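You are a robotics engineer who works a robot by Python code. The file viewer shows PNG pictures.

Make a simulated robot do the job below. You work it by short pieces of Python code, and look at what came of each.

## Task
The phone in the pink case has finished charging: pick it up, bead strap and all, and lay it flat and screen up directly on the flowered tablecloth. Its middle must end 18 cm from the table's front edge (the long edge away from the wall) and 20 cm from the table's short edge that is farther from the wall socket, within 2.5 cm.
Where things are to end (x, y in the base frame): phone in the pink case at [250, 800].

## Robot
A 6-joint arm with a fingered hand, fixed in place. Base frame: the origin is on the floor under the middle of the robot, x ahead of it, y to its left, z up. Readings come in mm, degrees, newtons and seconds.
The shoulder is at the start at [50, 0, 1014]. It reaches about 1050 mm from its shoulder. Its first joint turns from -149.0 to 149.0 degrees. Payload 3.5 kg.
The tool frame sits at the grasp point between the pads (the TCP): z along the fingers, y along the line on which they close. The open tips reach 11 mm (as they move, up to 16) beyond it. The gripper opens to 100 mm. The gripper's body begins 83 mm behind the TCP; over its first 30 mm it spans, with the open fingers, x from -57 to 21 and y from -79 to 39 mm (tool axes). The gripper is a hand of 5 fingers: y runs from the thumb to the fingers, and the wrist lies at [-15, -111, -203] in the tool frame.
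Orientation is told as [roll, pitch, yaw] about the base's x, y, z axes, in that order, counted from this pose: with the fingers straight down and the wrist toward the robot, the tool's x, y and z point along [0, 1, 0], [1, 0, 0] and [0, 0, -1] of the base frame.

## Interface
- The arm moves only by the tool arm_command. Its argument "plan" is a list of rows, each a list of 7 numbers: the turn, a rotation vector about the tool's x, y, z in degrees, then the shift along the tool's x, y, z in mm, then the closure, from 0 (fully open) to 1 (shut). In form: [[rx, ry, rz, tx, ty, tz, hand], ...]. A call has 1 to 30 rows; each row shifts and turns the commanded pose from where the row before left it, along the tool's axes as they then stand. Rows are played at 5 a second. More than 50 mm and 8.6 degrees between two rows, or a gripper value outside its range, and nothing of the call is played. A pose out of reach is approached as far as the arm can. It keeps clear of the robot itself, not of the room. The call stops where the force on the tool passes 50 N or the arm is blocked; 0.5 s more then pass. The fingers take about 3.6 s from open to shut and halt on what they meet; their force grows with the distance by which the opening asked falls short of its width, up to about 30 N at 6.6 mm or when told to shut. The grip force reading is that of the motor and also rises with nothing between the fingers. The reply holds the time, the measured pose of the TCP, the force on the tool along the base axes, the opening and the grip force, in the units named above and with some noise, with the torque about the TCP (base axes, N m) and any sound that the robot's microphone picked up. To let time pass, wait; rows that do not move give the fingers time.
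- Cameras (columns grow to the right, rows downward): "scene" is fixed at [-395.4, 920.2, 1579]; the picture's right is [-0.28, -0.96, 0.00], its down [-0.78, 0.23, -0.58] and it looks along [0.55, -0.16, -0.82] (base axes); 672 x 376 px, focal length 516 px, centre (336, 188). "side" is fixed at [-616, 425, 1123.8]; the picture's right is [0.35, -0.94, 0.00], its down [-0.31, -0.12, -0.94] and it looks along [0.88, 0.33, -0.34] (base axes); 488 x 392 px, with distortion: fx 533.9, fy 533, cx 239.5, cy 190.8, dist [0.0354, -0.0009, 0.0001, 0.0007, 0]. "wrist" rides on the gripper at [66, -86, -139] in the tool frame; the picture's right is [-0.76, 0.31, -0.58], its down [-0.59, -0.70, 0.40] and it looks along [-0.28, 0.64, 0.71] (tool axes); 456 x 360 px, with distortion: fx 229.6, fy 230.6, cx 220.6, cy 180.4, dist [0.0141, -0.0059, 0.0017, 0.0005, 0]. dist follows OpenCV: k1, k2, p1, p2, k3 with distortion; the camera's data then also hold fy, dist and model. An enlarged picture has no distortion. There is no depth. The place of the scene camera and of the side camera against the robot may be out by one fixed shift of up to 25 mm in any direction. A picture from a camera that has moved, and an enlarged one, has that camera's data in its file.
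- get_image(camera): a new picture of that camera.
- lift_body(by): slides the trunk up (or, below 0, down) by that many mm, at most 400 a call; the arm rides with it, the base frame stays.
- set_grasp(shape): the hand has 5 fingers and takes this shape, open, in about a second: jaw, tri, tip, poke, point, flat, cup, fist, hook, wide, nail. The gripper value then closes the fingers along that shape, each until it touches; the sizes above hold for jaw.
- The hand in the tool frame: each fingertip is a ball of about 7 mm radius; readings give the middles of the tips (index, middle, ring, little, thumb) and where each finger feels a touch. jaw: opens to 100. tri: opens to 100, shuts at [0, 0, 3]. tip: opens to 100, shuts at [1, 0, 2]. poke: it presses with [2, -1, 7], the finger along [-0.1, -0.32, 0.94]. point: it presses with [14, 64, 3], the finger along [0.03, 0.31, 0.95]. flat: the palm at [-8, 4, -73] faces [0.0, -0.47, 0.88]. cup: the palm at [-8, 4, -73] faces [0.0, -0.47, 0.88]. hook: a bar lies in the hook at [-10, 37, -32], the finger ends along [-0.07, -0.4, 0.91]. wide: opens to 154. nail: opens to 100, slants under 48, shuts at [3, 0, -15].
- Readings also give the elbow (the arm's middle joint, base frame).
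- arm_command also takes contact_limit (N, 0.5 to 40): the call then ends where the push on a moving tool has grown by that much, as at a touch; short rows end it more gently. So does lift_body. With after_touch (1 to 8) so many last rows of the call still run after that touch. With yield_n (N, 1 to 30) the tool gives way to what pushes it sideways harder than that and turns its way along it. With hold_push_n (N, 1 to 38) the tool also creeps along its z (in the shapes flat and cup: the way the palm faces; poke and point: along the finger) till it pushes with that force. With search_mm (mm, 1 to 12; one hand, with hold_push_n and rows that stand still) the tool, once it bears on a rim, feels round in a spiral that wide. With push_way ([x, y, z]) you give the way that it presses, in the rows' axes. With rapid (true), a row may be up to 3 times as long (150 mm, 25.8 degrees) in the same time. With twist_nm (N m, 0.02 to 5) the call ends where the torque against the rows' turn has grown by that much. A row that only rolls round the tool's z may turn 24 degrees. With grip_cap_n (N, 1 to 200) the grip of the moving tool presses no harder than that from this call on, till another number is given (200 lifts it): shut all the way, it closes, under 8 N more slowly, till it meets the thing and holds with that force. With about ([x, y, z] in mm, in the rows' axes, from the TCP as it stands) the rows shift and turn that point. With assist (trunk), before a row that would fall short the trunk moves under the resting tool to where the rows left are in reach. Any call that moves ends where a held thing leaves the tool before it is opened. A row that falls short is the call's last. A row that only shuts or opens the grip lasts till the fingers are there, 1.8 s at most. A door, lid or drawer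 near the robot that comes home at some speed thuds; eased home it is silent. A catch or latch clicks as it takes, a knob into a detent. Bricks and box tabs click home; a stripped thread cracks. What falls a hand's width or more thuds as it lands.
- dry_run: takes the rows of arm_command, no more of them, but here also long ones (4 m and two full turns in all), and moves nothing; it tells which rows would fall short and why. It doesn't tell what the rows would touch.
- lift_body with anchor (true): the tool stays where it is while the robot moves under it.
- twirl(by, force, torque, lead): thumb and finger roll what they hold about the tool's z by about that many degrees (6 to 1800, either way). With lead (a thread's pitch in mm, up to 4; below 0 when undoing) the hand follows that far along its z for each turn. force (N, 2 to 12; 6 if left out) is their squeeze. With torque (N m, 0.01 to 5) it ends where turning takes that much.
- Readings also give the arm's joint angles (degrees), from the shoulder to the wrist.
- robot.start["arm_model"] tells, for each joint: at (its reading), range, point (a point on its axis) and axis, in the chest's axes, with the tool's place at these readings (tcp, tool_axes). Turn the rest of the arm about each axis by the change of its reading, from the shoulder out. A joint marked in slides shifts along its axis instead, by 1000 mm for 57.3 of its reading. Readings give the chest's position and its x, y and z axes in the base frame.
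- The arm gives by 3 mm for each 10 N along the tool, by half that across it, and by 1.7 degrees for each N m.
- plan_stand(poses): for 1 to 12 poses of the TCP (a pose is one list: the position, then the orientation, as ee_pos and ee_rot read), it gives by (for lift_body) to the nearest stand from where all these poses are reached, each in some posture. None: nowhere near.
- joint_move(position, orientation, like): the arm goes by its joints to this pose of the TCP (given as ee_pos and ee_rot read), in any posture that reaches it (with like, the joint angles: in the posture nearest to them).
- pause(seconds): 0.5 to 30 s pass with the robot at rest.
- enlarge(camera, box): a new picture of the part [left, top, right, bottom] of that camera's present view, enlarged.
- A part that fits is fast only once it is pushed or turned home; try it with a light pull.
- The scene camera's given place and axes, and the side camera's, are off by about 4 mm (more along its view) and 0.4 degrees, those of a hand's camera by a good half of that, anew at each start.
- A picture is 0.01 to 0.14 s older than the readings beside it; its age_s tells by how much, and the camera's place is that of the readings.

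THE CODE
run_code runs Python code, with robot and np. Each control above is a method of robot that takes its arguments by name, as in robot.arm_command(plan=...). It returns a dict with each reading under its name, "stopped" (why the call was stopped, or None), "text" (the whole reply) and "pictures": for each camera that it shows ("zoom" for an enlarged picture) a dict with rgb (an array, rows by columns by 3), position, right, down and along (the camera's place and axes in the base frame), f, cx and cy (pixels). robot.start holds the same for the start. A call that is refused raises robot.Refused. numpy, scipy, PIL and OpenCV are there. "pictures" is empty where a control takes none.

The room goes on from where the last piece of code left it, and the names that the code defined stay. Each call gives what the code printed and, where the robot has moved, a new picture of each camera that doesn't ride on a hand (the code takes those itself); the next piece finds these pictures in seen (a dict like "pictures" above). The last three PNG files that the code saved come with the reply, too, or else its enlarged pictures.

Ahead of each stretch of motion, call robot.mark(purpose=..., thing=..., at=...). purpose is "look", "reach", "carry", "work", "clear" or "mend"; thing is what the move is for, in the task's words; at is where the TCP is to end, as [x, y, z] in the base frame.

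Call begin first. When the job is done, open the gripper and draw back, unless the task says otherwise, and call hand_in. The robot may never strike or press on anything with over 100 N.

Request:
begin()

```text
The code runs in /workdir/runs/start0.
clock: 0.0
ee_pos: [189.3, 590.0, 992.2]
ee_rot: [-0.1, -0.1, 0.0]
force: [-0.4, -0.9, 0.0]
moment: [-0.01, 0.01, -0.01]
finger_gap: 100.1
grip_force: 0.1
shape: jaw
fingertips: [[6.1, 54.8, 0.8], [-11.7, 57.0, 4.0], [-28.2, 57.1, 0.3], [-42.9, 53.4, -21.2], [-0.3, -58.1, 2.6]]
joint angles: [-87.1, 107.6, 0.0, 7.0, -37.9, -102.2, 77.0]
elbow: [75.6, 475.6, 1164.1]
trunk travel left (down, up): [-509.0, 201.0]
chest position: [-0.4, 2.7, 1013.9]
chest axes: [[1.0, 0.0, 0.0005], [0.0, 1.0, -0.0021], [-0.0005, 0.0021, 1.0]]
at 0 s; pictures: scene, side
```

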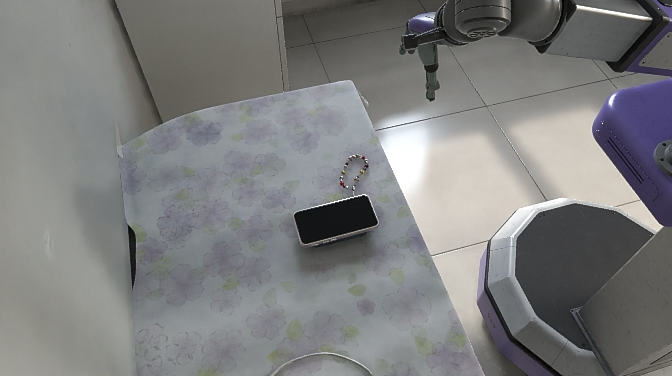

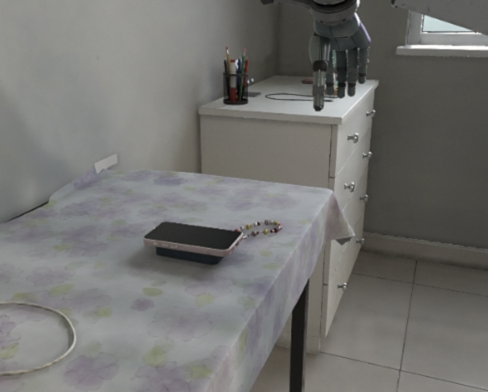

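```python
from PIL import Image
print(robot.start.keys())
print(robot.start['arm_model'])
for k,v in robot.start['pictures'].items():
    print(k,{a:b for a,b in v.items() if a!='rgb'})
z1=robot.enlarge(camera='scene',box=[270,140,410,270])
z2=robot.enlarge(camera='side',box=[130,190,300,290])
w=robot.get_image(camera='wrist')
for n,z in (('a',z1),('b',z2),('c',w)):
    for k,v in z['pictures'].items():
        print(k,v['rgb'].shape,{a:b for a,b in v.items() if a!='rgb'})
        Image.fromarray(v['rgb']).save(n+'.png')
```

```text
dict_keys(['stopped', 'text', 'clock', 'ee_pos', 'ee_rot', 'force', 'moment', 'finger_gap', 'grip_force', 'shape', 'fingertips', 'joint angles', 'elbow', 'trunk travel left (down, up)', 'chest position', 'chest axes', 'pictures', 'arm_model'])
{'at': [-87.12, 107.63, 0.0, 6.98, -37.94, -102.25, 77.0], 'range': [[-147.0, 147.0], [38.0, 138.0], [0.0, 0.0], [0.0, 19.0], [-164.0, 164.0], [-115.0, 115.0], [-172.0, 172.0]], 'point': [[50.4, -1.8, -129.7], [50.5, -2.1, 0.3], [67.7, 340.3, 110.0], [74.5, 475.2, 153.2], [74.5, 475.2, 153.2], [79.3, 570.3, 183.7], [118.4, 570.5, 131.7]], 'axis': [[-0.0005, 0.0021, -1.0], [0.9987, -0.0502, -0.0006], [0.0, 0.0, 0.0], [0.048, 0.9512, 0.3048], [0.048, 0.9512, 0.3048], [0.7785, -0.2267, 0.5852], [0.6013, 0.0026, -0.799]], 'slides': [False, False, False, True, False, False, False], 'tcp': [190.4, 586.0, -19.3], 'tool_axes': [[-0.0001, 1.0, 0.0032], [1.0, 0.0001, -0.0006], [-0.0006, 0.0032, -1.0]]}
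scene {'position': array([-395.4,  920.2, 1579. ]), 'right': array([-0.2817, -0.9595,  0.    ]), 'down': array([-0.7838,  0.2301, -0.5767]), 'along': array([ 0.5534, -0.1625, -0.8169]), 'f': 516.5, 'cx': 336.0, 'cy': 188.0, 'age_s': 0.042}
wrist {'position': array([ 102.9,  657.3, 1130.4]), 'right': array([ 0.3071, -0.7563,  0.5777]), 'down': array([-0.7031, -0.5894, -0.3978]), 'along': array([ 0.6414, -0.2841, -0.7127]), 'f': 229.6, 'cx': 220.6, 'cy': 180.4, 'fy': 230.6, 'dist': array([ 0.0141, -0.0059,  0.0017,  0.0005,  0.    ]), 'model': 'radial', 'age_s': 0.044}
side {'position': array([-616. ,  425. , 1123.8]), 'right': array([ 0.3544, -0.9351,  0.    ]), 'down': array([-0.3147, -0.1193, -0.9417]), 'along': array([ 0.8806,  0.3337, -0.3365]), 'f': 533.9, 'cx': 239.5, 'cy': 190.8, 'fy': 533.0, 'dist': array([ 0.0354, -0.0009,  0.0001,  0.0007,  0.    ]), 'model': 'radial', 'age_s': 0.033}
zoom (376, 672, 3) {'position': array([-395.4,  920.2, 1579. ]), 'right': array([-0.2817, -0.9595,  0.    ]), 'down': array([-0.7838,  0.2301, -0.5767]), 'along': array([ 0.5534, -0.1625, -0.8169]), 'f': 1494.0, 'cx': 324.4, 'cy': 138.8, 'age_s': 0.042}
zoom (392, 488, 3) {'position': array([-616. ,  425. , 1123.8]), 'right': array([ 0.3544, -0.9351,  0.    ]), 'down': array([-0.3147, -0.1193, -0.9417]), 'along': array([ 0.8806,  0.3337, -0.3365]), 'f': 1533.7, 'cx': 314.2, 'cy': 54.4, 'age_s': 0.033}
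wrist (360, 456, 3) {'position': array([ 102.9,  657.3, 1130.4]), 'right': array([ 0.3071, -0.7563,  0.5777]), 'down': array([-0.7031, -0.5894, -0.3978]), 'along': array([ 0.6414, -0.2841, -0.7127]), 'f': 229.6, 'cx': 220.6, 'cy': 180.4, 'fy': 230.6, 'dist': array([ 0.0141, -0.0059,  0.0017,  0.0005,  0.    ]), 'model': 'radial', 'age_s': 0.044}
at 0 s; pictures: a.png, b.png, c.png
```

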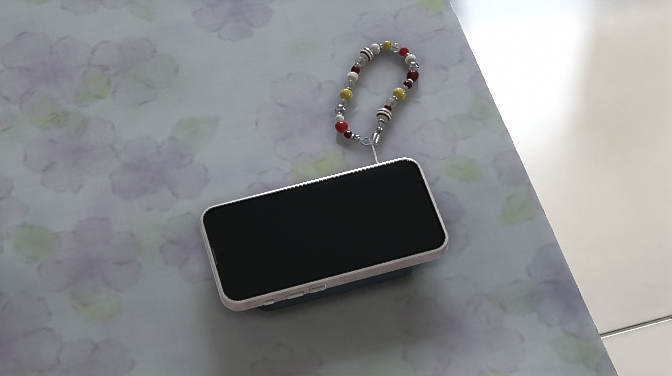

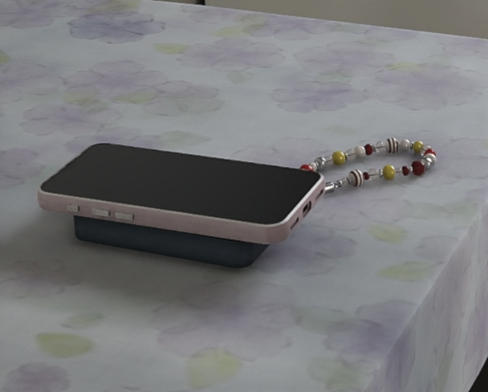

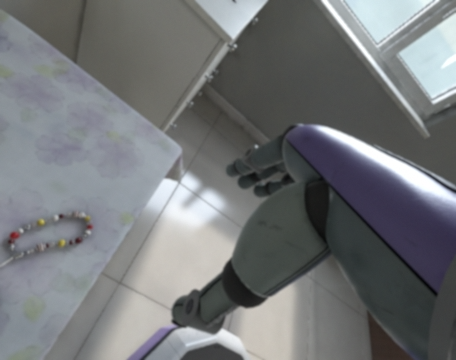

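```python
W0=w['pictures']['wrist']
S1=robot.enlarge(camera='scene',box=[280,187,392,257])['pictures']['zoom']
D1=robot.enlarge(camera='side',box=[138,205,250,275])['pictures']['zoom']
def sv(p,n,s=2):
    im=Image.fromarray(p['rgb']); im.resize((im.width*s,im.height*s),Image.BICUBIC).save(n)
sv(S1,'a.png');sv(D1,'b.png');sv(W0,'c.png',3)
for v in (S1,D1): print({a:b for a,b in v.items() if a!='rgb'})
```

```text
{'position': array([-395.4,  920.2, 1579. ]), 'right': array([-0.2817, -0.9595,  0.    ]), 'down': array([-0.7838,  0.2301, -0.5767]), 'along': array([ 0.5534, -0.1625, -0.8169]), 'f': 2774.5, 'cx': 336.0, 'cy': 5.4, 'age_s': 0.042}
{'position': array([-616. ,  425. , 1123.8]), 'right': array([ 0.3544, -0.9351,  0.    ]), 'down': array([-0.3147, -0.1193, -0.9417]), 'along': array([ 0.8806,  0.3337, -0.3365]), 'f': 2328.4, 'cx': 442.0, 'cy': -19.0, 'age_s': 0.033}
at 0 s; pictures: a.png, b.png, c.png
```

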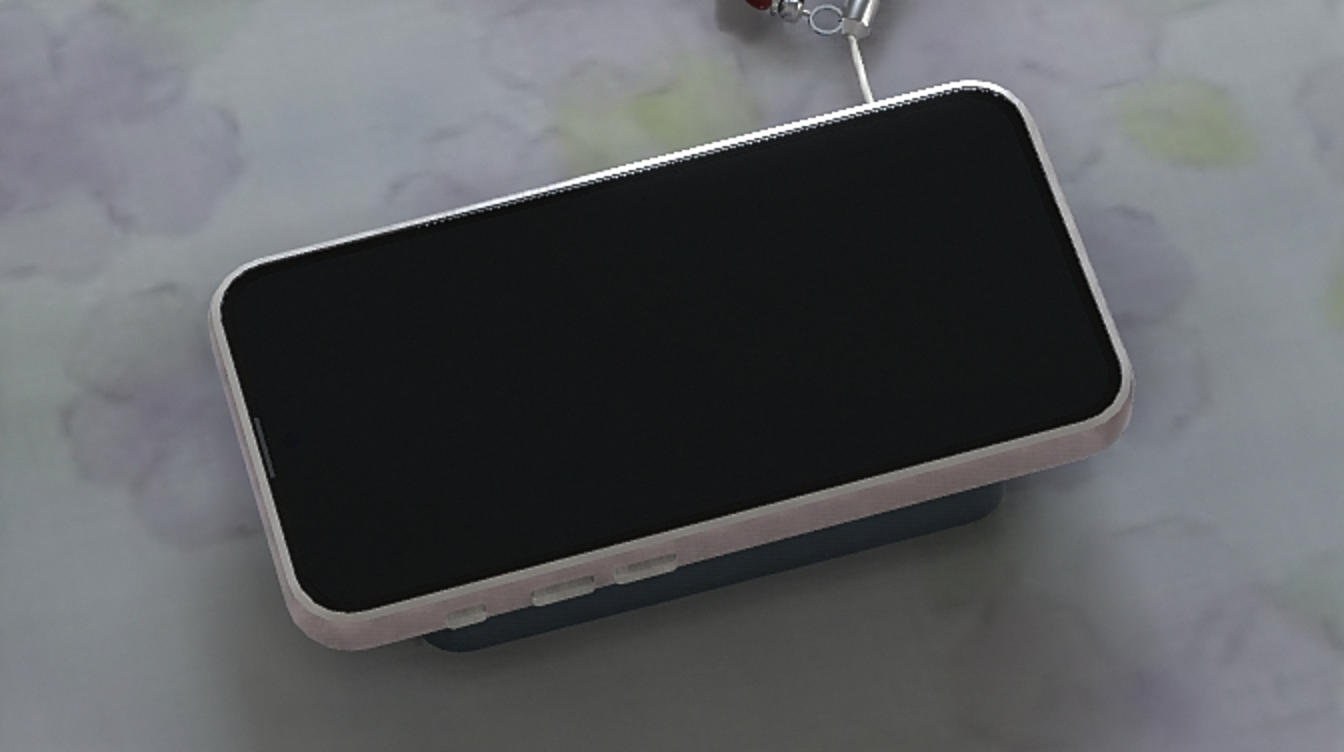

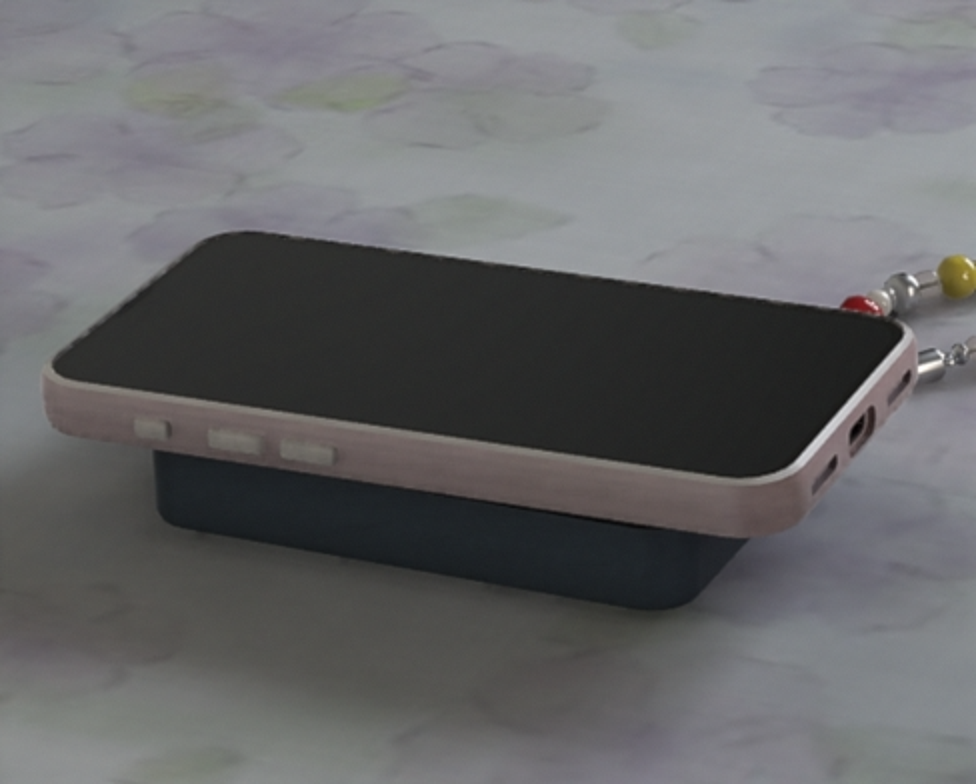

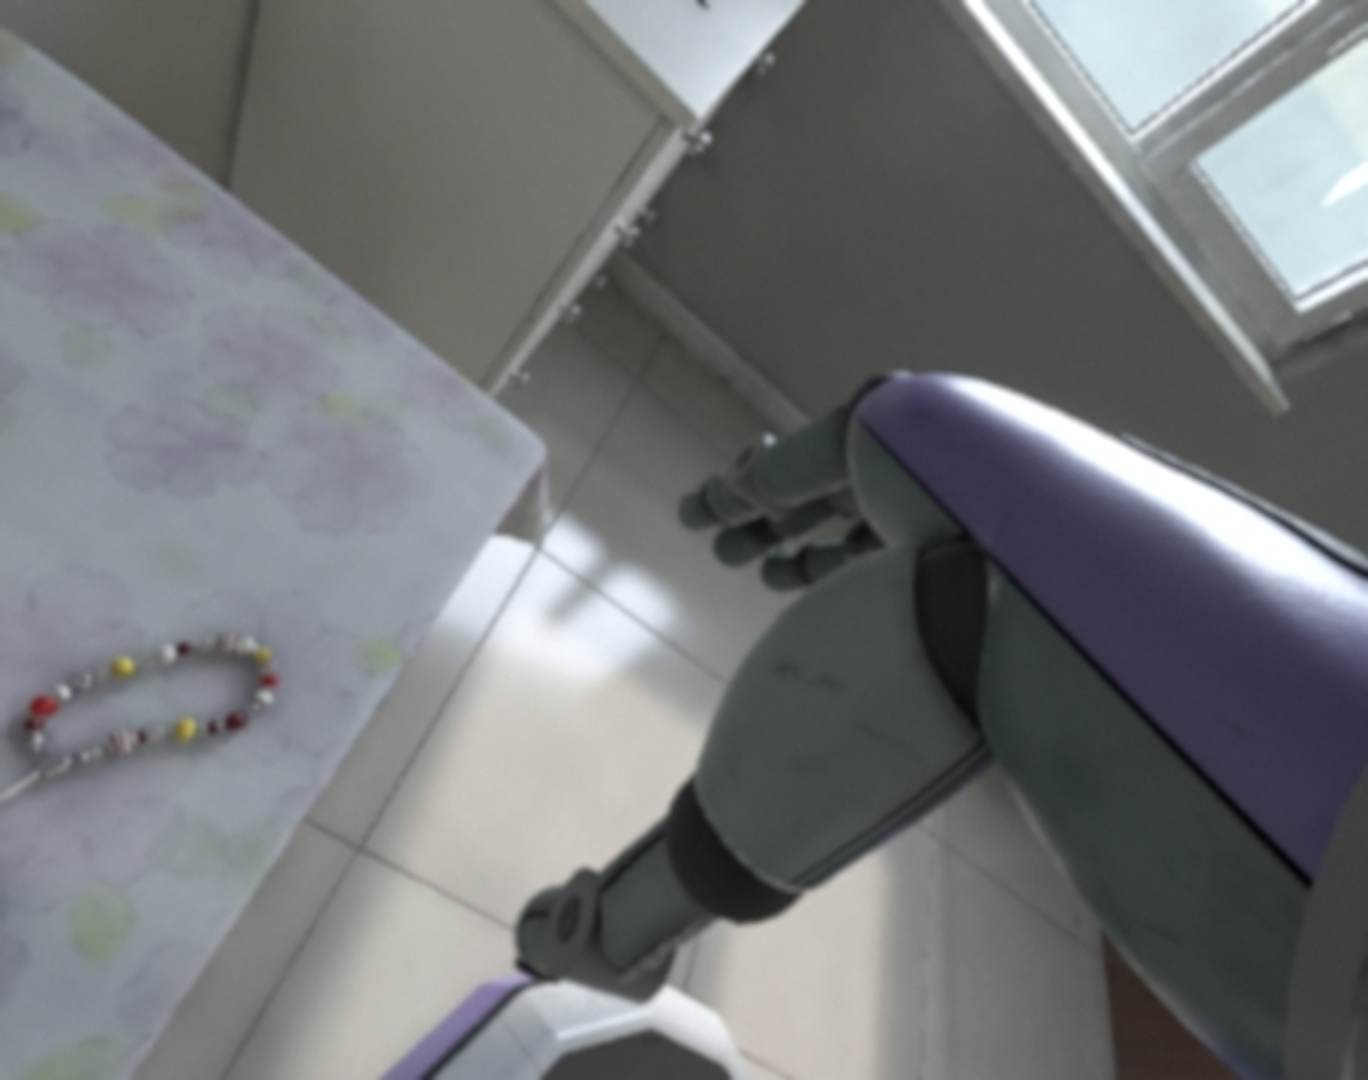

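```python
import cv2
from scipy.spatial.transform import Rotation as Rot
def ray(p,u,v):
    K=np.array([[p['f'],0,p['cx']],[0,p.get('fy',p['f']),p['cy']],[0,0,1]])
    d=np.array(p.get('dist',np.zeros(5)),float)
    x,y=cv2.undistortPoints(np.array([[[u,v]]],float),K,d)[0,0]
    r=p['right']*x+p['down']*y+p['along']
    return np.array(p['position'],float),r/np.linalg.norm(r)
def tri(*rs):
    A=np.zeros((3,3));b=np.zeros(3)
    for o,d in rs:
        M=np.eye(3)-np.outer(d,d);A+=M;b+=M@o
    X=np.linalg.solve(A,b)
    return X,[round(float(np.linalg.norm(np.cross(X-o,d))),1) for o,d in rs]
def onz(r,z):
    o,d=r;return o+d*(z-o[2])/d[2]
def proj(p,X):
    X=np.atleast_2d(np.array(X,float))-p['position']
    c=np.stack([X@p['right'],X@p['down'],X@p['along']],1)
    K=np.array([[p['f'],0,p['cx']],[0,p.get('fy',p['f']),p['cy']],[0,0,1]])
    d=np.array(p.get('dist',np.zeros(5)),float)
    return cv2.projectPoints(c,np.zeros(3),np.zeros(3),K,d)[0][:,0]
def isect(a,b,c,d):
    l1=np.cross([*a,1],[*b,1]);l2=np.cross([*c,1],[*d,1]);x=np.cross(l1,l2);return x[:2]/x[2]
np.set_printoptions(precision=1,suppress=True)
# outer top edges
Sfar=((270,254),(930,87));Snear=((380,615),(1070,433));Sl=((212,330),(285,575));Sr=((1032,118),(1126,352))
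Dfar=((270,232),(850,308));Dnear=((90,389),(720,484));Dl=((60,353),(195,245));Dr=((905,345),(810,460))
P={}
for n,(a,b,c,d) in dict(fl=(Sfar,Sl,Dfar,Dl),fr=(Sfar,Sr,Dfar,Dr),nl=(Snear,Sl,Dnear,Dl),nr=(Snear,Sr,Dnear,Dr)).items():
    s=isect(*a,*b)/2;e=isect(*c,*d)/2
    X,r=tri(ray(S1,*s),ray(D1,*e));P[n]=X;print(n,X,r)
Z1=z1['pictures']['zoom'];Z2=z2['pictures']['zoom']
for n,s,e,ww in [('y1',(346,94),(339,157),(122,666)),('y2',(399,93.5),(389,172),(186,729)),('y3',(387,45.5),(418,146),(262,655)),('dr',(413,75),(418,167),(236,720)),('red',(341,127),(307,169),(43,706))]:
    X,r=tri(ray(Z1,*s),ray(Z2,*e));rw=ray(W0,ww[0]/3-.33,ww[1]/3-.33)
    print(n,X,r,onz(rw,X[2]))
S2=robot.enlarge(camera='scene',box=[380,20,480,110])['pictures']['zoom']
D2=robot.enlarge(camera='side',box=[290,40,390,120])['pictures']['zoom']
R0=np.array([[0,1,0],[1,0,0],[0,0,-1.]]).T
def Rof(rot): return Rot.from_euler('xyz',rot,degrees=True).as_matrix()@R0
tips=np.array(robot.start['ee_pos'])+np.array(robot.start['fingertips'])@Rof(robot.start['ee_rot']).T
print(tips)
from PIL import ImageDraw
def svp(p,n,pts,s=2):
    im=Image.fromarray(p['rgb']); im=im.resize((im.width*s,im.height*s),Image.BICUBIC);d=ImageDraw.Draw(im)
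    for u,v in proj(p,pts)*s: d.ellipse([u-3,v-3,u+3,v+3],outline='red',fill='red')
    im.save(n)
svp(S2,'a.png',tips);svp(D2,'b.png',tips)
print(proj(S2,tips)*2,proj(D2,tips)*2)
```

```text
fl [129.7 851.  763.6] [3.3, 3.3]
fr [128.5 701.5 767.6] [3.4, 3.4]
nl [ 55.4 850.6 762.5] [3.1, 3.1]
nr [ 55.  700.9 765.4] [3.3, 3.3]
y1 [209.1 724.6 740. ] [3.9, 3.9] [190.7 721.2 740. ]
y2 [199.2 688.6 739.6] [3.9, 3.9] [180.6 682.6 739.6]
y3 [242.4 683.6 740.2] [4.0, 4.0] [225.6 678.  740.2]
dr [211.7 674.  740. ] [3.9, 3.9] [193.9 668.  740. ]
red [182.4 736.1 740.8] [4.3, 4.3] [162.7 732.1 740.8]
[[ 244.1  596.1  991.5]
 [ 246.3  578.3  988.3]
 [ 246.4  561.8  992. ]
 [ 242.7  547.1 1013.6]
 [ 131.2  589.7  989.5]]
[[523.5 250. ]
 [598.3 239.3]
 [674.9 209.8]
 [765.  122.9]
 [767.7 626.8]] [[389.1 461.5]
 [498.6 484.9]
 [601.5 467.5]
 [699.4 340.1]
 [271.7 589.8]]
at 0 s; pictures: a.png, b.png
```

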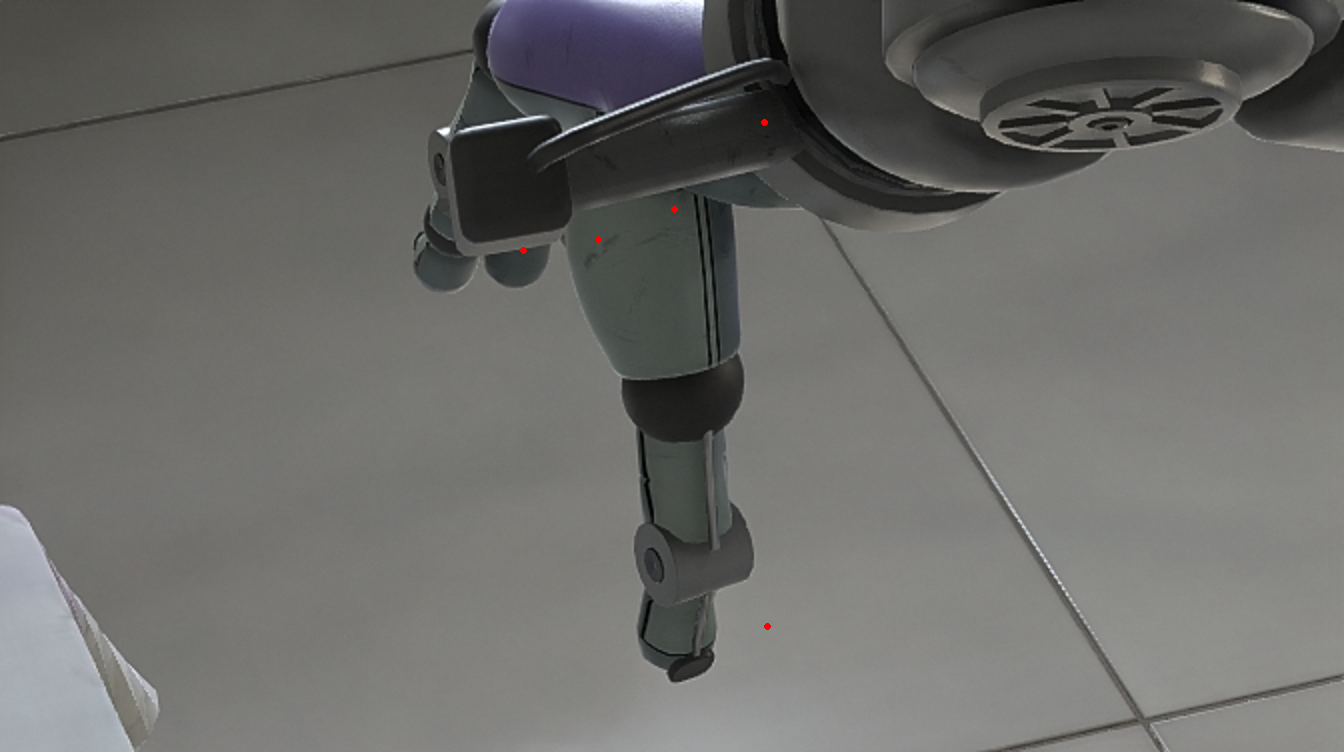

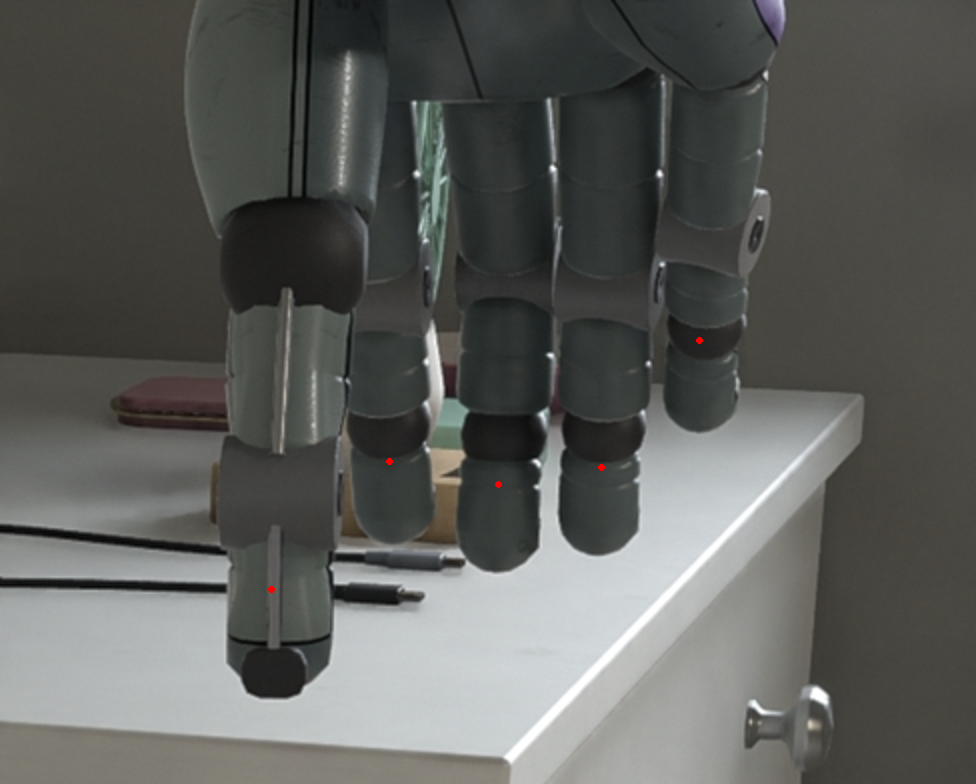

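```python
from scipy.optimize import least_squares
def corr(p,t,r):
    q=dict(p);Rm=Rot.from_rotvec(r,degrees=True).as_matrix()
    q['position']=p['position']+t
    for k in('right','down','along'):q[k]=Rm@p[k]
    return q
known=[('s',S2,(444/2,262/2),tips[0]),('s',S2,(517/2,258/2),tips[1]),('s',S2,(677/2,640/2),tips[4]),
('d',D2,(393/2,506/2),tips[0]),('d',D2,(498/2,532/2),tips[1]),('d',D2,(599/2,516/2),tips[2]),('d',D2,(702/2,396/2),tips[3]),('d',D2,(278/2,648/2),tips[4])]
free={}
for n,(a,b,c,d) in dict(fl=(Sfar,Sl,Dfar,Dl),fr=(Sfar,Sr,Dfar,Dr),nl=(Snear,Sl,Dnear,Dl),nr=(Snear,Sr,Dnear,Dr)).items():
    free[n]=[('s',S1,isect(*a,*b)/2),('d',D1,isect(*c,*d)/2)]
for n,s,e,ww in [('y1',(346,94),(339,157),(122,666)),('y2',(399,93.5),(389,172),(186,729)),('y3',(387,45.5),(418,146),(262,655)),('dr',(413,75),(418,167),(236,720)),('red',(341,127),(307,170),(43,706))]:
    free[n]=[('s',Z1,s),('d',Z2,e),('w',W0,(ww[0]/3-.33,ww[1]/3-.33))]
def solve():
    names=list(free)
    X0=np.concatenate([tri(*[ray(p,*uv) for c,p,uv in free[n]])[0] for n in names])
    def cams(x): return dict(s=(x[:3]+x[3:6],x[6:9]),d=(x[:3]+x[9:12],x[12:15]),w=(x[15:18],x[18:21]))
    def f(x):
        C=cams(x);r=[x[:3]/15,x[3:6]/3,x[6:9]/.3,x[9:12]/3,x[12:15]/.3,x[15:18]/1.7,x[18:21]/.2]
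        for c,p,uv,X in known:
            sc=np.linalg.norm(X-p['position'])/p['f'];r.append((proj(corr(p,*C[c]),X)[0]-uv)*sc/1.2)
        for i,n in enumerate(names):
            X=x[21+3*i:24+3*i]
            for c,p,uv in free[n]:
                sc=np.linalg.norm(X-p['position'])/p['f'];r.append((proj(corr(p,*C[c]),X)[0]-uv)*sc/(1.0 if c=='w' else .6))
        return np.concatenate(r)
    s=least_squares(f,np.r_[np.zeros(21),X0]);cov=np.linalg.inv(s.jac.T@s.jac)
    print(s.cost,np.round(s.x[:21],2).tolist())
    out={n:s.x[21+3*i:24+3*i] for i,n in enumerate(names)}
    for i,n in enumerate(names):print(n,out[n],np.sqrt(np.diag(cov))[21+3*i:24+3*i])
    return cams(s.x),out
C,P=solve()
S0=robot.start['pictures']['scene'];D0=robot.start['pictures']['side']
def ortho(p,z,x0,x1,y0,y1,s=2):
    xs=np.arange(x1,x0,-1/s);ys=np.arange(y1,y0,-1/s)
    XX,YY=np.meshgrid(xs,ys,indexing='ij')
    uv=proj(p,np.stack([XX.ravel(),YY.ravel(),np.full(XX.size,z)],1)).reshape(*XX.shape,2).astype(np.float32)
    im=Image.fromarray(cv2.remap(p['rgb'],uv[...,0],uv[...,1],cv2.INTER_CUBIC));d=ImageDraw.Draw(im)
    for x in range(int(np.ceil(x0/50)*50),x1,50):
        for y in range(int(np.ceil(y0/50)*50),y1,50):
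            u,v=(y1-y)*s,(x1-x)*s;d.ellipse([u-1,v-1,u+1,v+1],fill='red')
            if x%100==0 and y%100==0:d.text((u+3,v),f'{x},{y}',fill='red')
    return im
ortho(corr(S0,*C['s']),750,-250,550,550,1300,1.4).save('a.png')
z=robot.enlarge(camera='side',box=[0,130,200,260])['pictures']['zoom'];sv(z,'b.png')
```

```text
4.883684004411539 [-12.43, -5.15, 12.67, -1.01, -1.19, 0.8, -0.25, 0.1, -0.11, 0.51, 0.98, -0.29, 0.08, 0.16, 0.17, 0.72, -0.17, -0.32, -0.02, -0.05, -0.04]
fl [109.7 842.8 779.6] [2.  2.  2.5]
fr [108.4 694.4 783.9] [1.7 1.2 2.1]
nl [ 36.  842.3 778.6] [2.1 2.  2.5]
nr [ 35.4 693.8 781.9] [1.9 1.3 2.1]
y1 [187.9 717.6 756.7] [1.7 1.3 2.5]
y2 [178.4 681.6 756.2] [1.6 1.1 2.4]
y3 [221.3 676.7 756.8] [1.8 1.1 2.5]
dr [190.9 667.2 756.5] [1.7 1.1 2.4]
red [161.5 728.8 757. ] [1.6 1.3 2.5]
at 0 s; pictures: a.png, b.png
```

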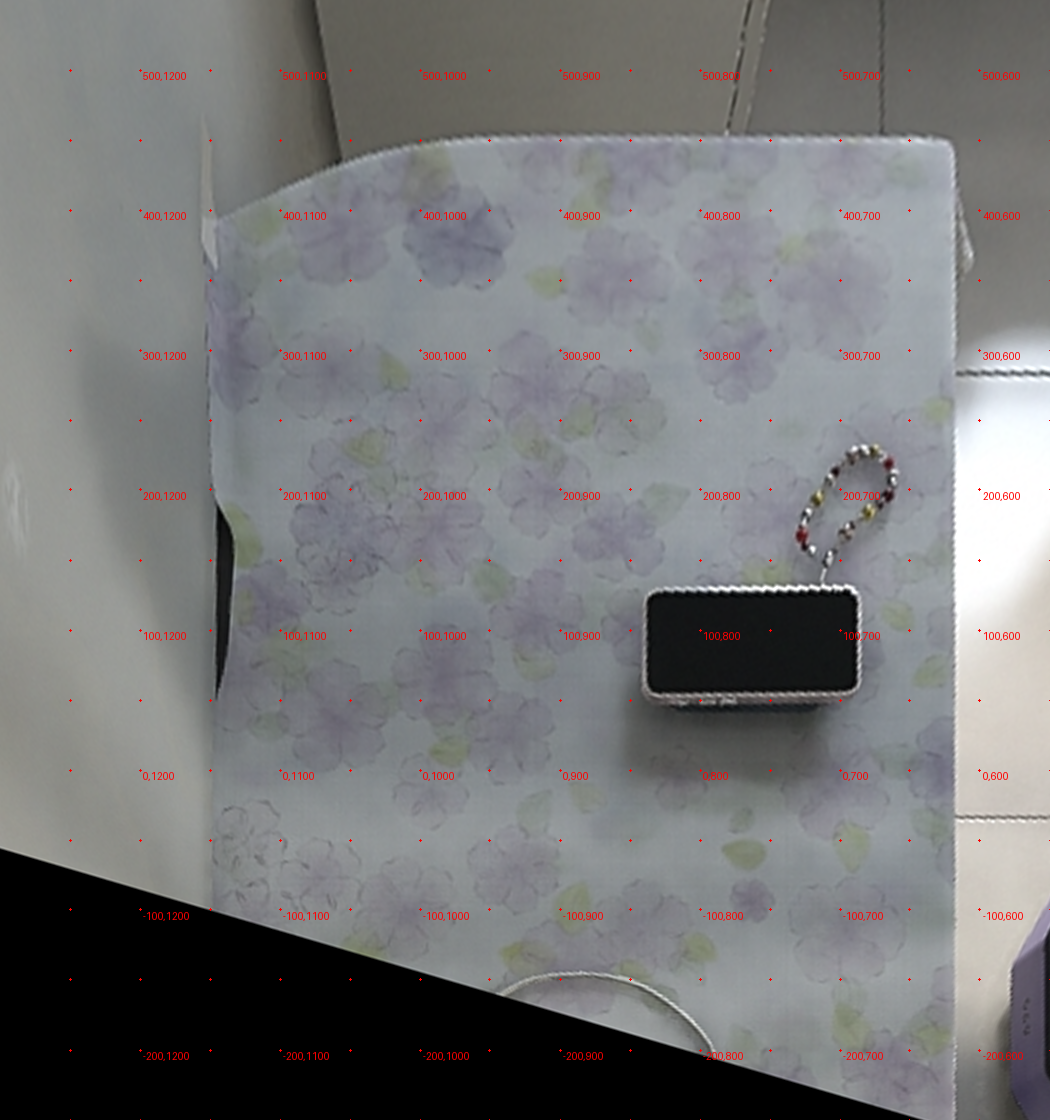

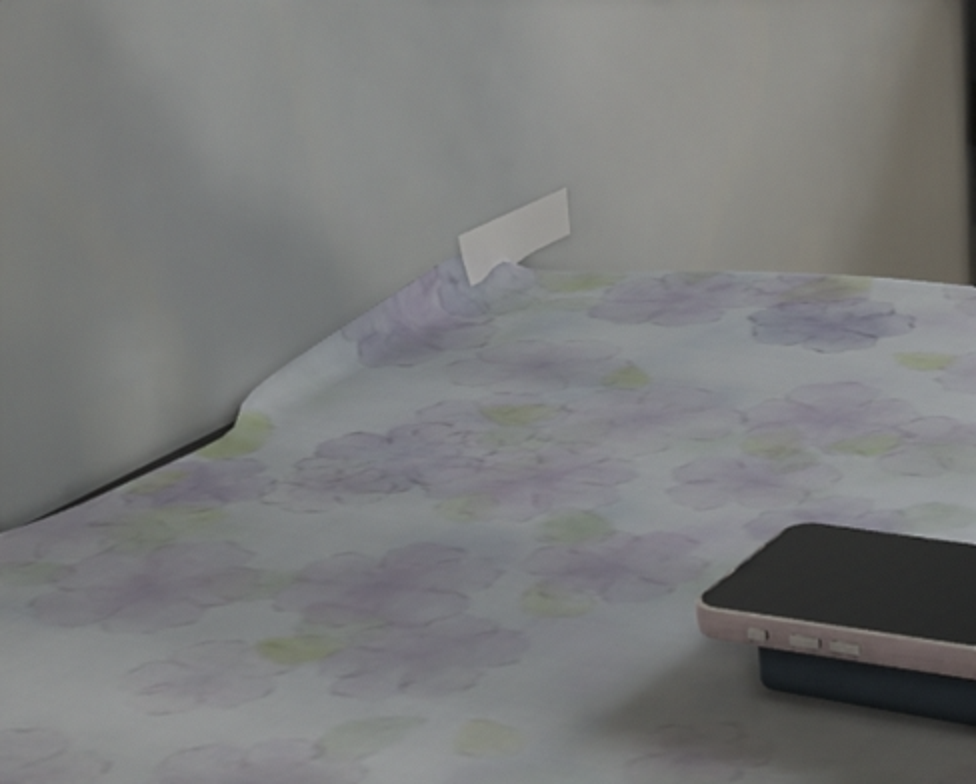

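```python
free['vd']=[('s',S1,(646/2,571/2)),('d',D1,(307/2,453/2))]
free['vu']=[('s',S1,(564/2,592/2)),('d',D1,(234/2,442/2))]
free['ac']=[('s',S1,(467/2,618/2)),('d',D1,(151/2,430/2))]
C,P=solve()
Sc=corr(S1,*C['s']);Dc=corr(D1,*C['d'])
def plane(p,a,b):
    o,d1=ray(p,a[0]/2,a[1]/2);_,d2=ray(p,b[0]/2,b[1]/2);n=np.cross(d1,d2);n/=np.linalg.norm(n);return n,n@o
def line_at(sa,sb,da,db,y):
    n1,c1=plane(Sc,sa,sb);n2,c2=plane(Dc,da,db)
    return np.linalg.solve(np.array([n1,n2,[0,1,0]]),[c1,c2,y])
for y in (720,820):
    print('near top',line_at(*Snear,*Dnear,y))
    print('far top',line_at(*Sfar,*Dfar,y))
    print('near bottom',line_at((380,646),(1080,461),(80,436),(720,536),y))
    print('bank bottom',line_at((480,650),(970,522),(185,529),(630,607),y))
for uv in [(157,515),(690,600),(745,541)]: print(onz(ray(Dc,uv[0]/2,uv[1]/2),752))
def rows_to(p0,R_0,pts,hand):
    # pts: list of (pos,R)
    rows=[];p=np.array(p0,float);R=R_0
    for i,(q,Q) in enumerate(pts):
        h=hand[i] if hasattr(hand,'__len__') else hand
        rows.append([*Rot.from_matrix(R.T@Q).as_rotvec(degrees=True),*(R.T@(np.array(q)-p)),h]);p=np.array(q,float);R=Q
    return [[float(v) for v in r] for r in rows]
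st=robot.start
print(robot.dry_run(plan=rows_to(st['ee_pos'],Rof(st['ee_rot']),[(q,R0) for q in [(72,768,840),(72,768,780),(72,768,830),(200,750,900),(300,750,890),(250,800,762),(250,800,900)]],0))['text'])
```

```text
5.521499946221424 [-12.03, -4.7, 12.81, -1.46, -0.97, 0.85, -0.27, 0.1, -0.15, 0.98, 0.78, -0.34, 0.11, 0.19, 0.16, 0.66, -0.15, -0.32, -0.01, -0.05, -0.04]
fl [109.7 842.8 779.9] [2.  2.  2.5]
fr [108.2 694.5 784.2] [1.7 1.2 2.1]
nl [ 36.  842.3 778.9] [2.1 2.  2.5]
nr [ 35.3 693.8 782.3] [1.9 1.3 2.1]
y1 [187.8 717.6 757. ] [1.7 1.3 2.5]
y2 [178.2 681.6 756.5] [1.6 1.1 2.4]
y3 [221.1 676.7 757.1] [1.8 1.1 2.4]
dr [190.8 667.3 756.8] [1.7 1.1 2.4]
red [161.4 728.7 757.3] [1.6 1.3 2.4]
vd [ 33.3 783.8 775.5] [2.  1.7 2.3]
vu [ 33.3 798.2 775.3] [2.1 1.8 2.4]
ac [ 33.3 815.1 774.8] [2.1 1.9 2.4]
near top [ 35.4 720.  781.8]
far top [108.8 720.  783.3]
near bottom [ 34.9 720.  772.1]
bank bottom [ 39.  720.  753.2]
near top [ 35.6 820.  779.7]
far top [109.4 820.  780.7]
near bottom [ 35.1 820.  770.2]
bank bottom [ 38.9 820.  752.8]
[ 43.4 821.2 752. ]
[ 47.2 716.5 752. ]
[ 71.7 716.2 752. ]
every row is in reach
fingertips at the last pose, as now bent (base frame): [[305.0, 805.0, 901.0], [307.0, 788.0, 897.0], [307.0, 771.0, 901.0], [303.0, 756.0, 922.0], [192.0, 799.0, 898.0]]
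at 0 s; pictures: scene, side
```

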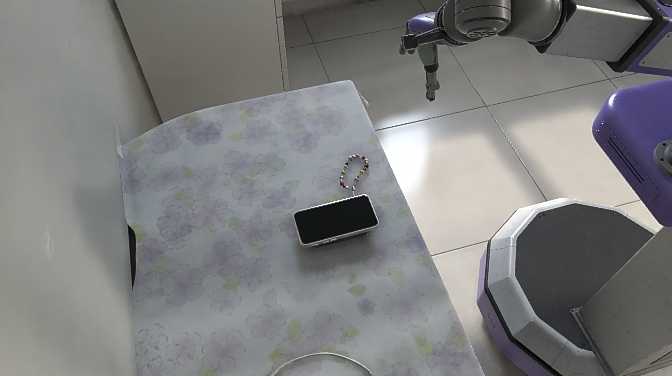

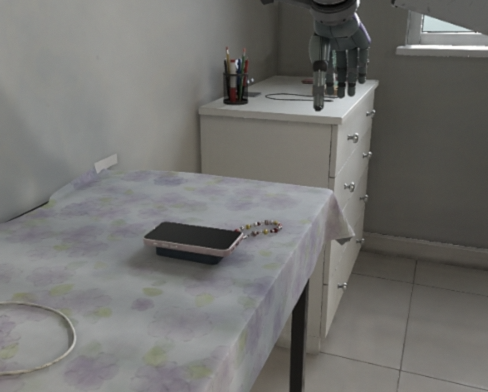

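```python
def bez(ctrl,n):
    ctrl=np.array(ctrl,float);t=np.linspace(0,1,400)
    from math import comb
    k=len(ctrl)-1
    c=sum(comb(k,i)*((1-t)**(k-i)*t**i)[:,None]*ctrl[i] for i in range(k+1))
    s=np.r_[0,np.cumsum(np.linalg.norm(np.diff(c,axis=0),axis=1))]
    u=np.arange(1,n+1)/n;u=u*u*(3-2*u)
    return np.stack([np.interp(u*s[-1],s,c[:,j]) for j in range(3)],1)
goal=np.array([72.5,766,815.])
path=bez([st['ee_pos'],(110,710,950),(72.5,766,890),goal],14)
robot.mark(purpose='reach',thing='phone in the pink case',at=[72.5,766,782])
r=robot.arm_command(plan=rows_to(st['ee_pos'],Rof(st['ee_rot']),[(q,R0) for q in path],0))
print(r['text'])
def tipsof(r): return np.array(r['ee_pos'])+np.array(r['fingertips'])@Rof(r['ee_rot']).T
t1=tipsof(r);print(t1)
W1=robot.get_image(camera='wrist')['pictures']['wrist']
S3=robot.enlarge(camera='scene',box=[270,165,400,255])['pictures']['zoom']
D3=robot.enlarge(camera='side',box=[135,175,255,275])['pictures']['zoom']
pts=np.vstack([t1,[P[k] for k in P]])
svp(corr(S3,*C['s']),'a.png',pts);svp(corr(D3,*C['d']),'b.png',pts);svp(corr(W1,*C['w']),'c.png',pts,3)
```

```text
clock: 4.0
ee_pos: [72.9, 765.3, 816.2]
ee_rot: [-0.1, -0.2, 0.0]
force: [-1.3, 0.4, 0.8]
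moment: [-0.01, 0.0, 0.02]
finger_gap: 100.1
grip_force: 0.1
shape: jaw
fingertips: [[6.1, 54.8, 0.8], [-11.7, 57.0, 4.0], [-28.2, 57.1, 0.3], [-42.9, 53.4, -21.2], [-0.3, -58.1, 2.6]]
joint angles: [-96.7, 90.5, 0.0, 15.7, -36.8, -94.4, 95.1]
elbow: [-28.4, 647.4, 1017.2]
joints allow a turn about the tool's z of: [30.0, -190.0]
trunk travel left (down, up): [-509.0, 201.0]
chest position: [-0.7, 3.1, 1013.9]
chest axes: [[1.0, 0.0, 0.0007], [0.0, 1.0, -0.0025], [-0.0007, 0.0025, 1.0]]
[[127.7 771.4 815.6]
 [129.9 753.6 812.4]
 [130.  737.1 816.1]
 [126.2 722.4 837.7]
 [ 14.8 765.  813.4]]
at 4 s; pictures: scene, side, a.png, b.png, c.png
```

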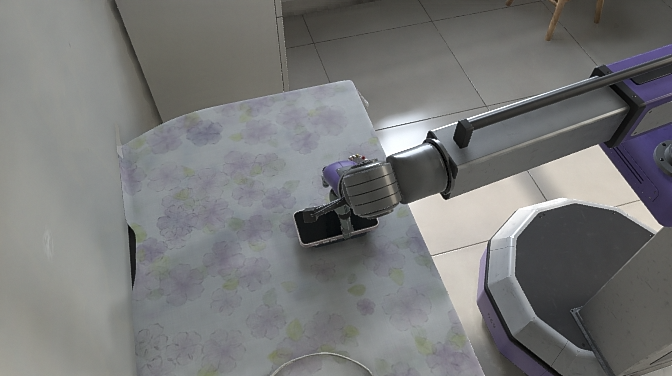

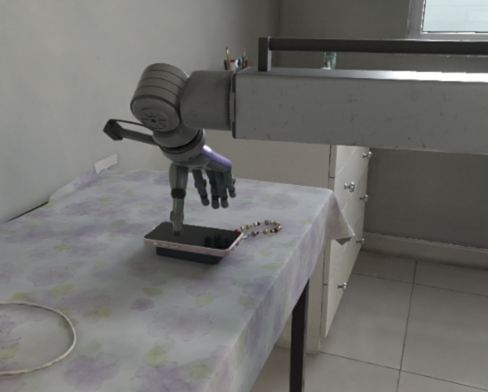

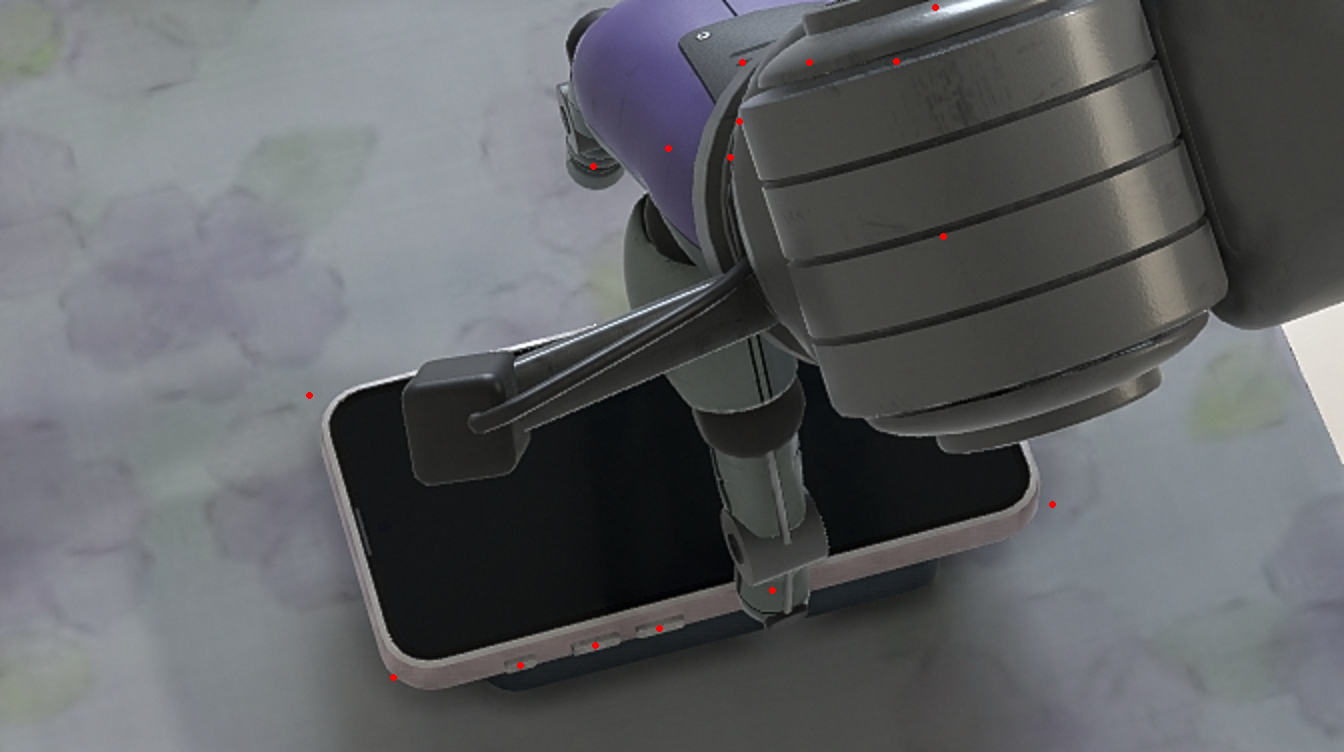

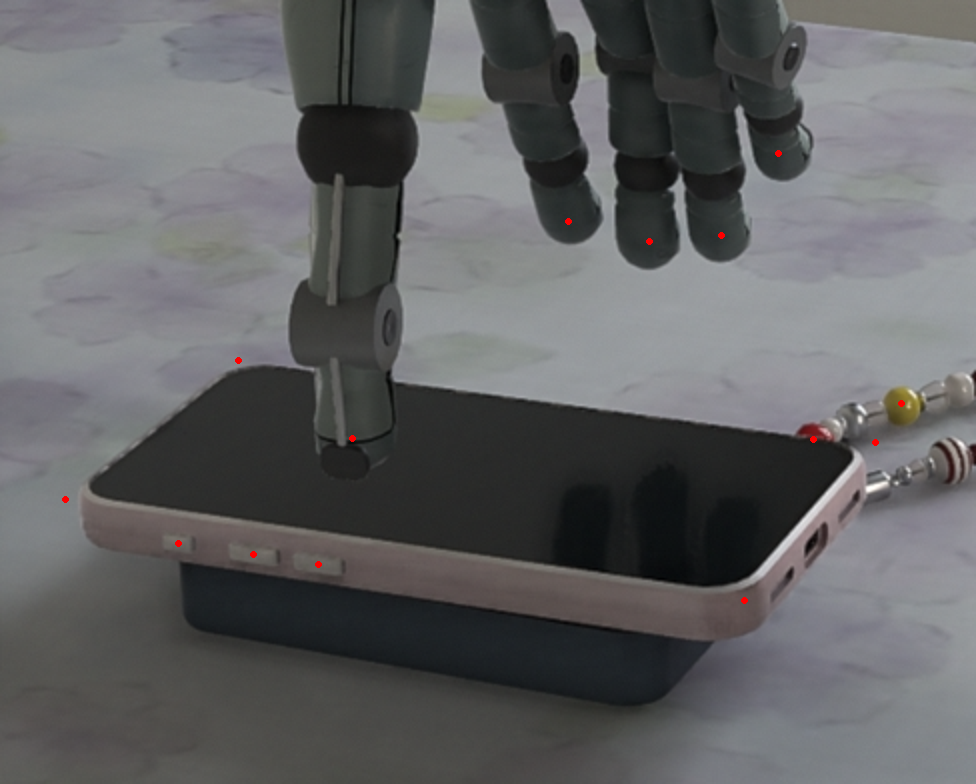

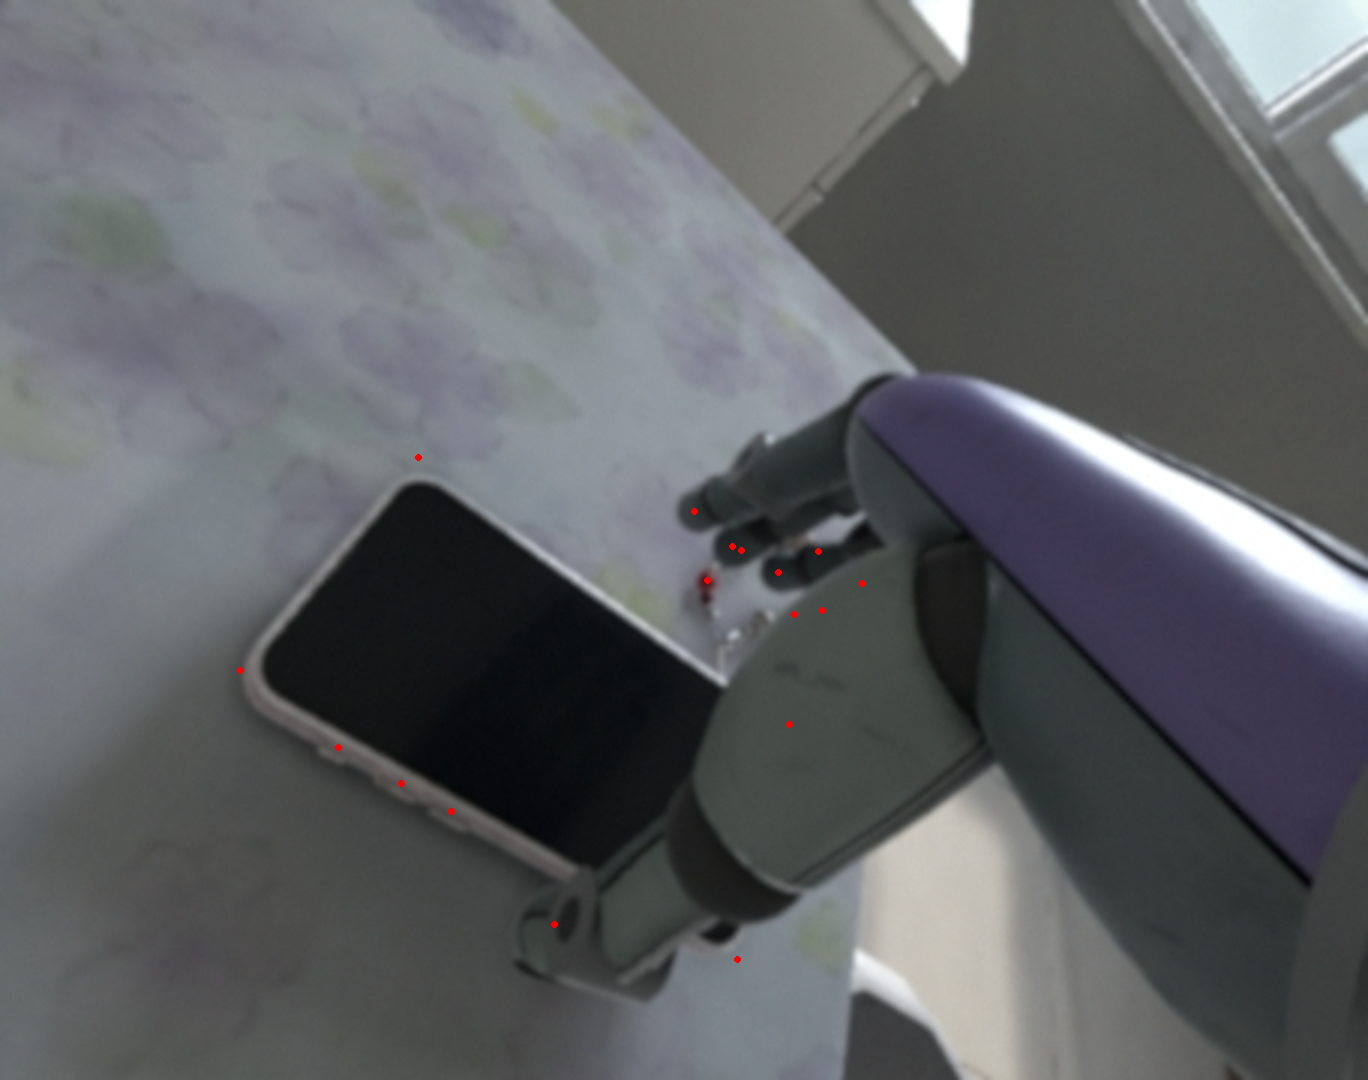

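```python
def rel(path,hand,p0=(0,0,0)): return rows_to(p0,R0,[(q,R0) for q in path],hand)
path=bez([(0,0,0),(-0.7,0.5,-34.5)],6)
r=robot.arm_command(plan=rel(path,np.linspace(0.03,0.12,6)),contact_limit=6)
print(r['text']);t1=tipsof(r);print(t1)
D3=robot.enlarge(camera='side',box=[135,190,255,275])['pictures']['zoom']
W1=robot.get_image(camera='wrist')['pictures']['wrist']
svp(corr(D3,*C['d']),'b.png',t1);svp(corr(W1,*C['w']),'c.png',t1,3)
```

```text
clock: 5.9
ee_pos: [72.7, 765.5, 782.3]
ee_rot: [-0.1, -0.2, 0.0]
force: [0.3, -0.1, 0.6]
moment: [0.0, 0.01, 0.01]
finger_gap: 82.2
grip_force: 0.0
shape: jaw
fingertips: [[5.9, 51.2, 0.9], [-10.6, 50.6, 4.1], [-26.9, 52.1, 1.1], [-43.2, 49.3, -18.7], [0.1, -52.3, 2.9]]
joint angles: [-96.7, 88.0, 0.0, 15.7, -36.8, -92.4, 96.6]
elbow: [-24.9, 648.5, 991.3]
joints allow a turn about the tool's z of: [30.0, -190.0]
trunk travel left (down, up): [-509.0, 201.0]
chest position: [-0.7, 3.1, 1013.9]
chest axes: [[1.0, 0.0, 0.0007], [0.0, 1.0, -0.0025], [-0.0007, 0.0025, 1.0]]
[[123.9 771.4 781.6]
 [123.3 754.9 778.4]
 [124.8 738.6 781.4]
 [121.9 722.3 801.2]
 [ 20.4 765.6 779.2]]
at 6 s; pictures: scene, side, b.png, c.png
```

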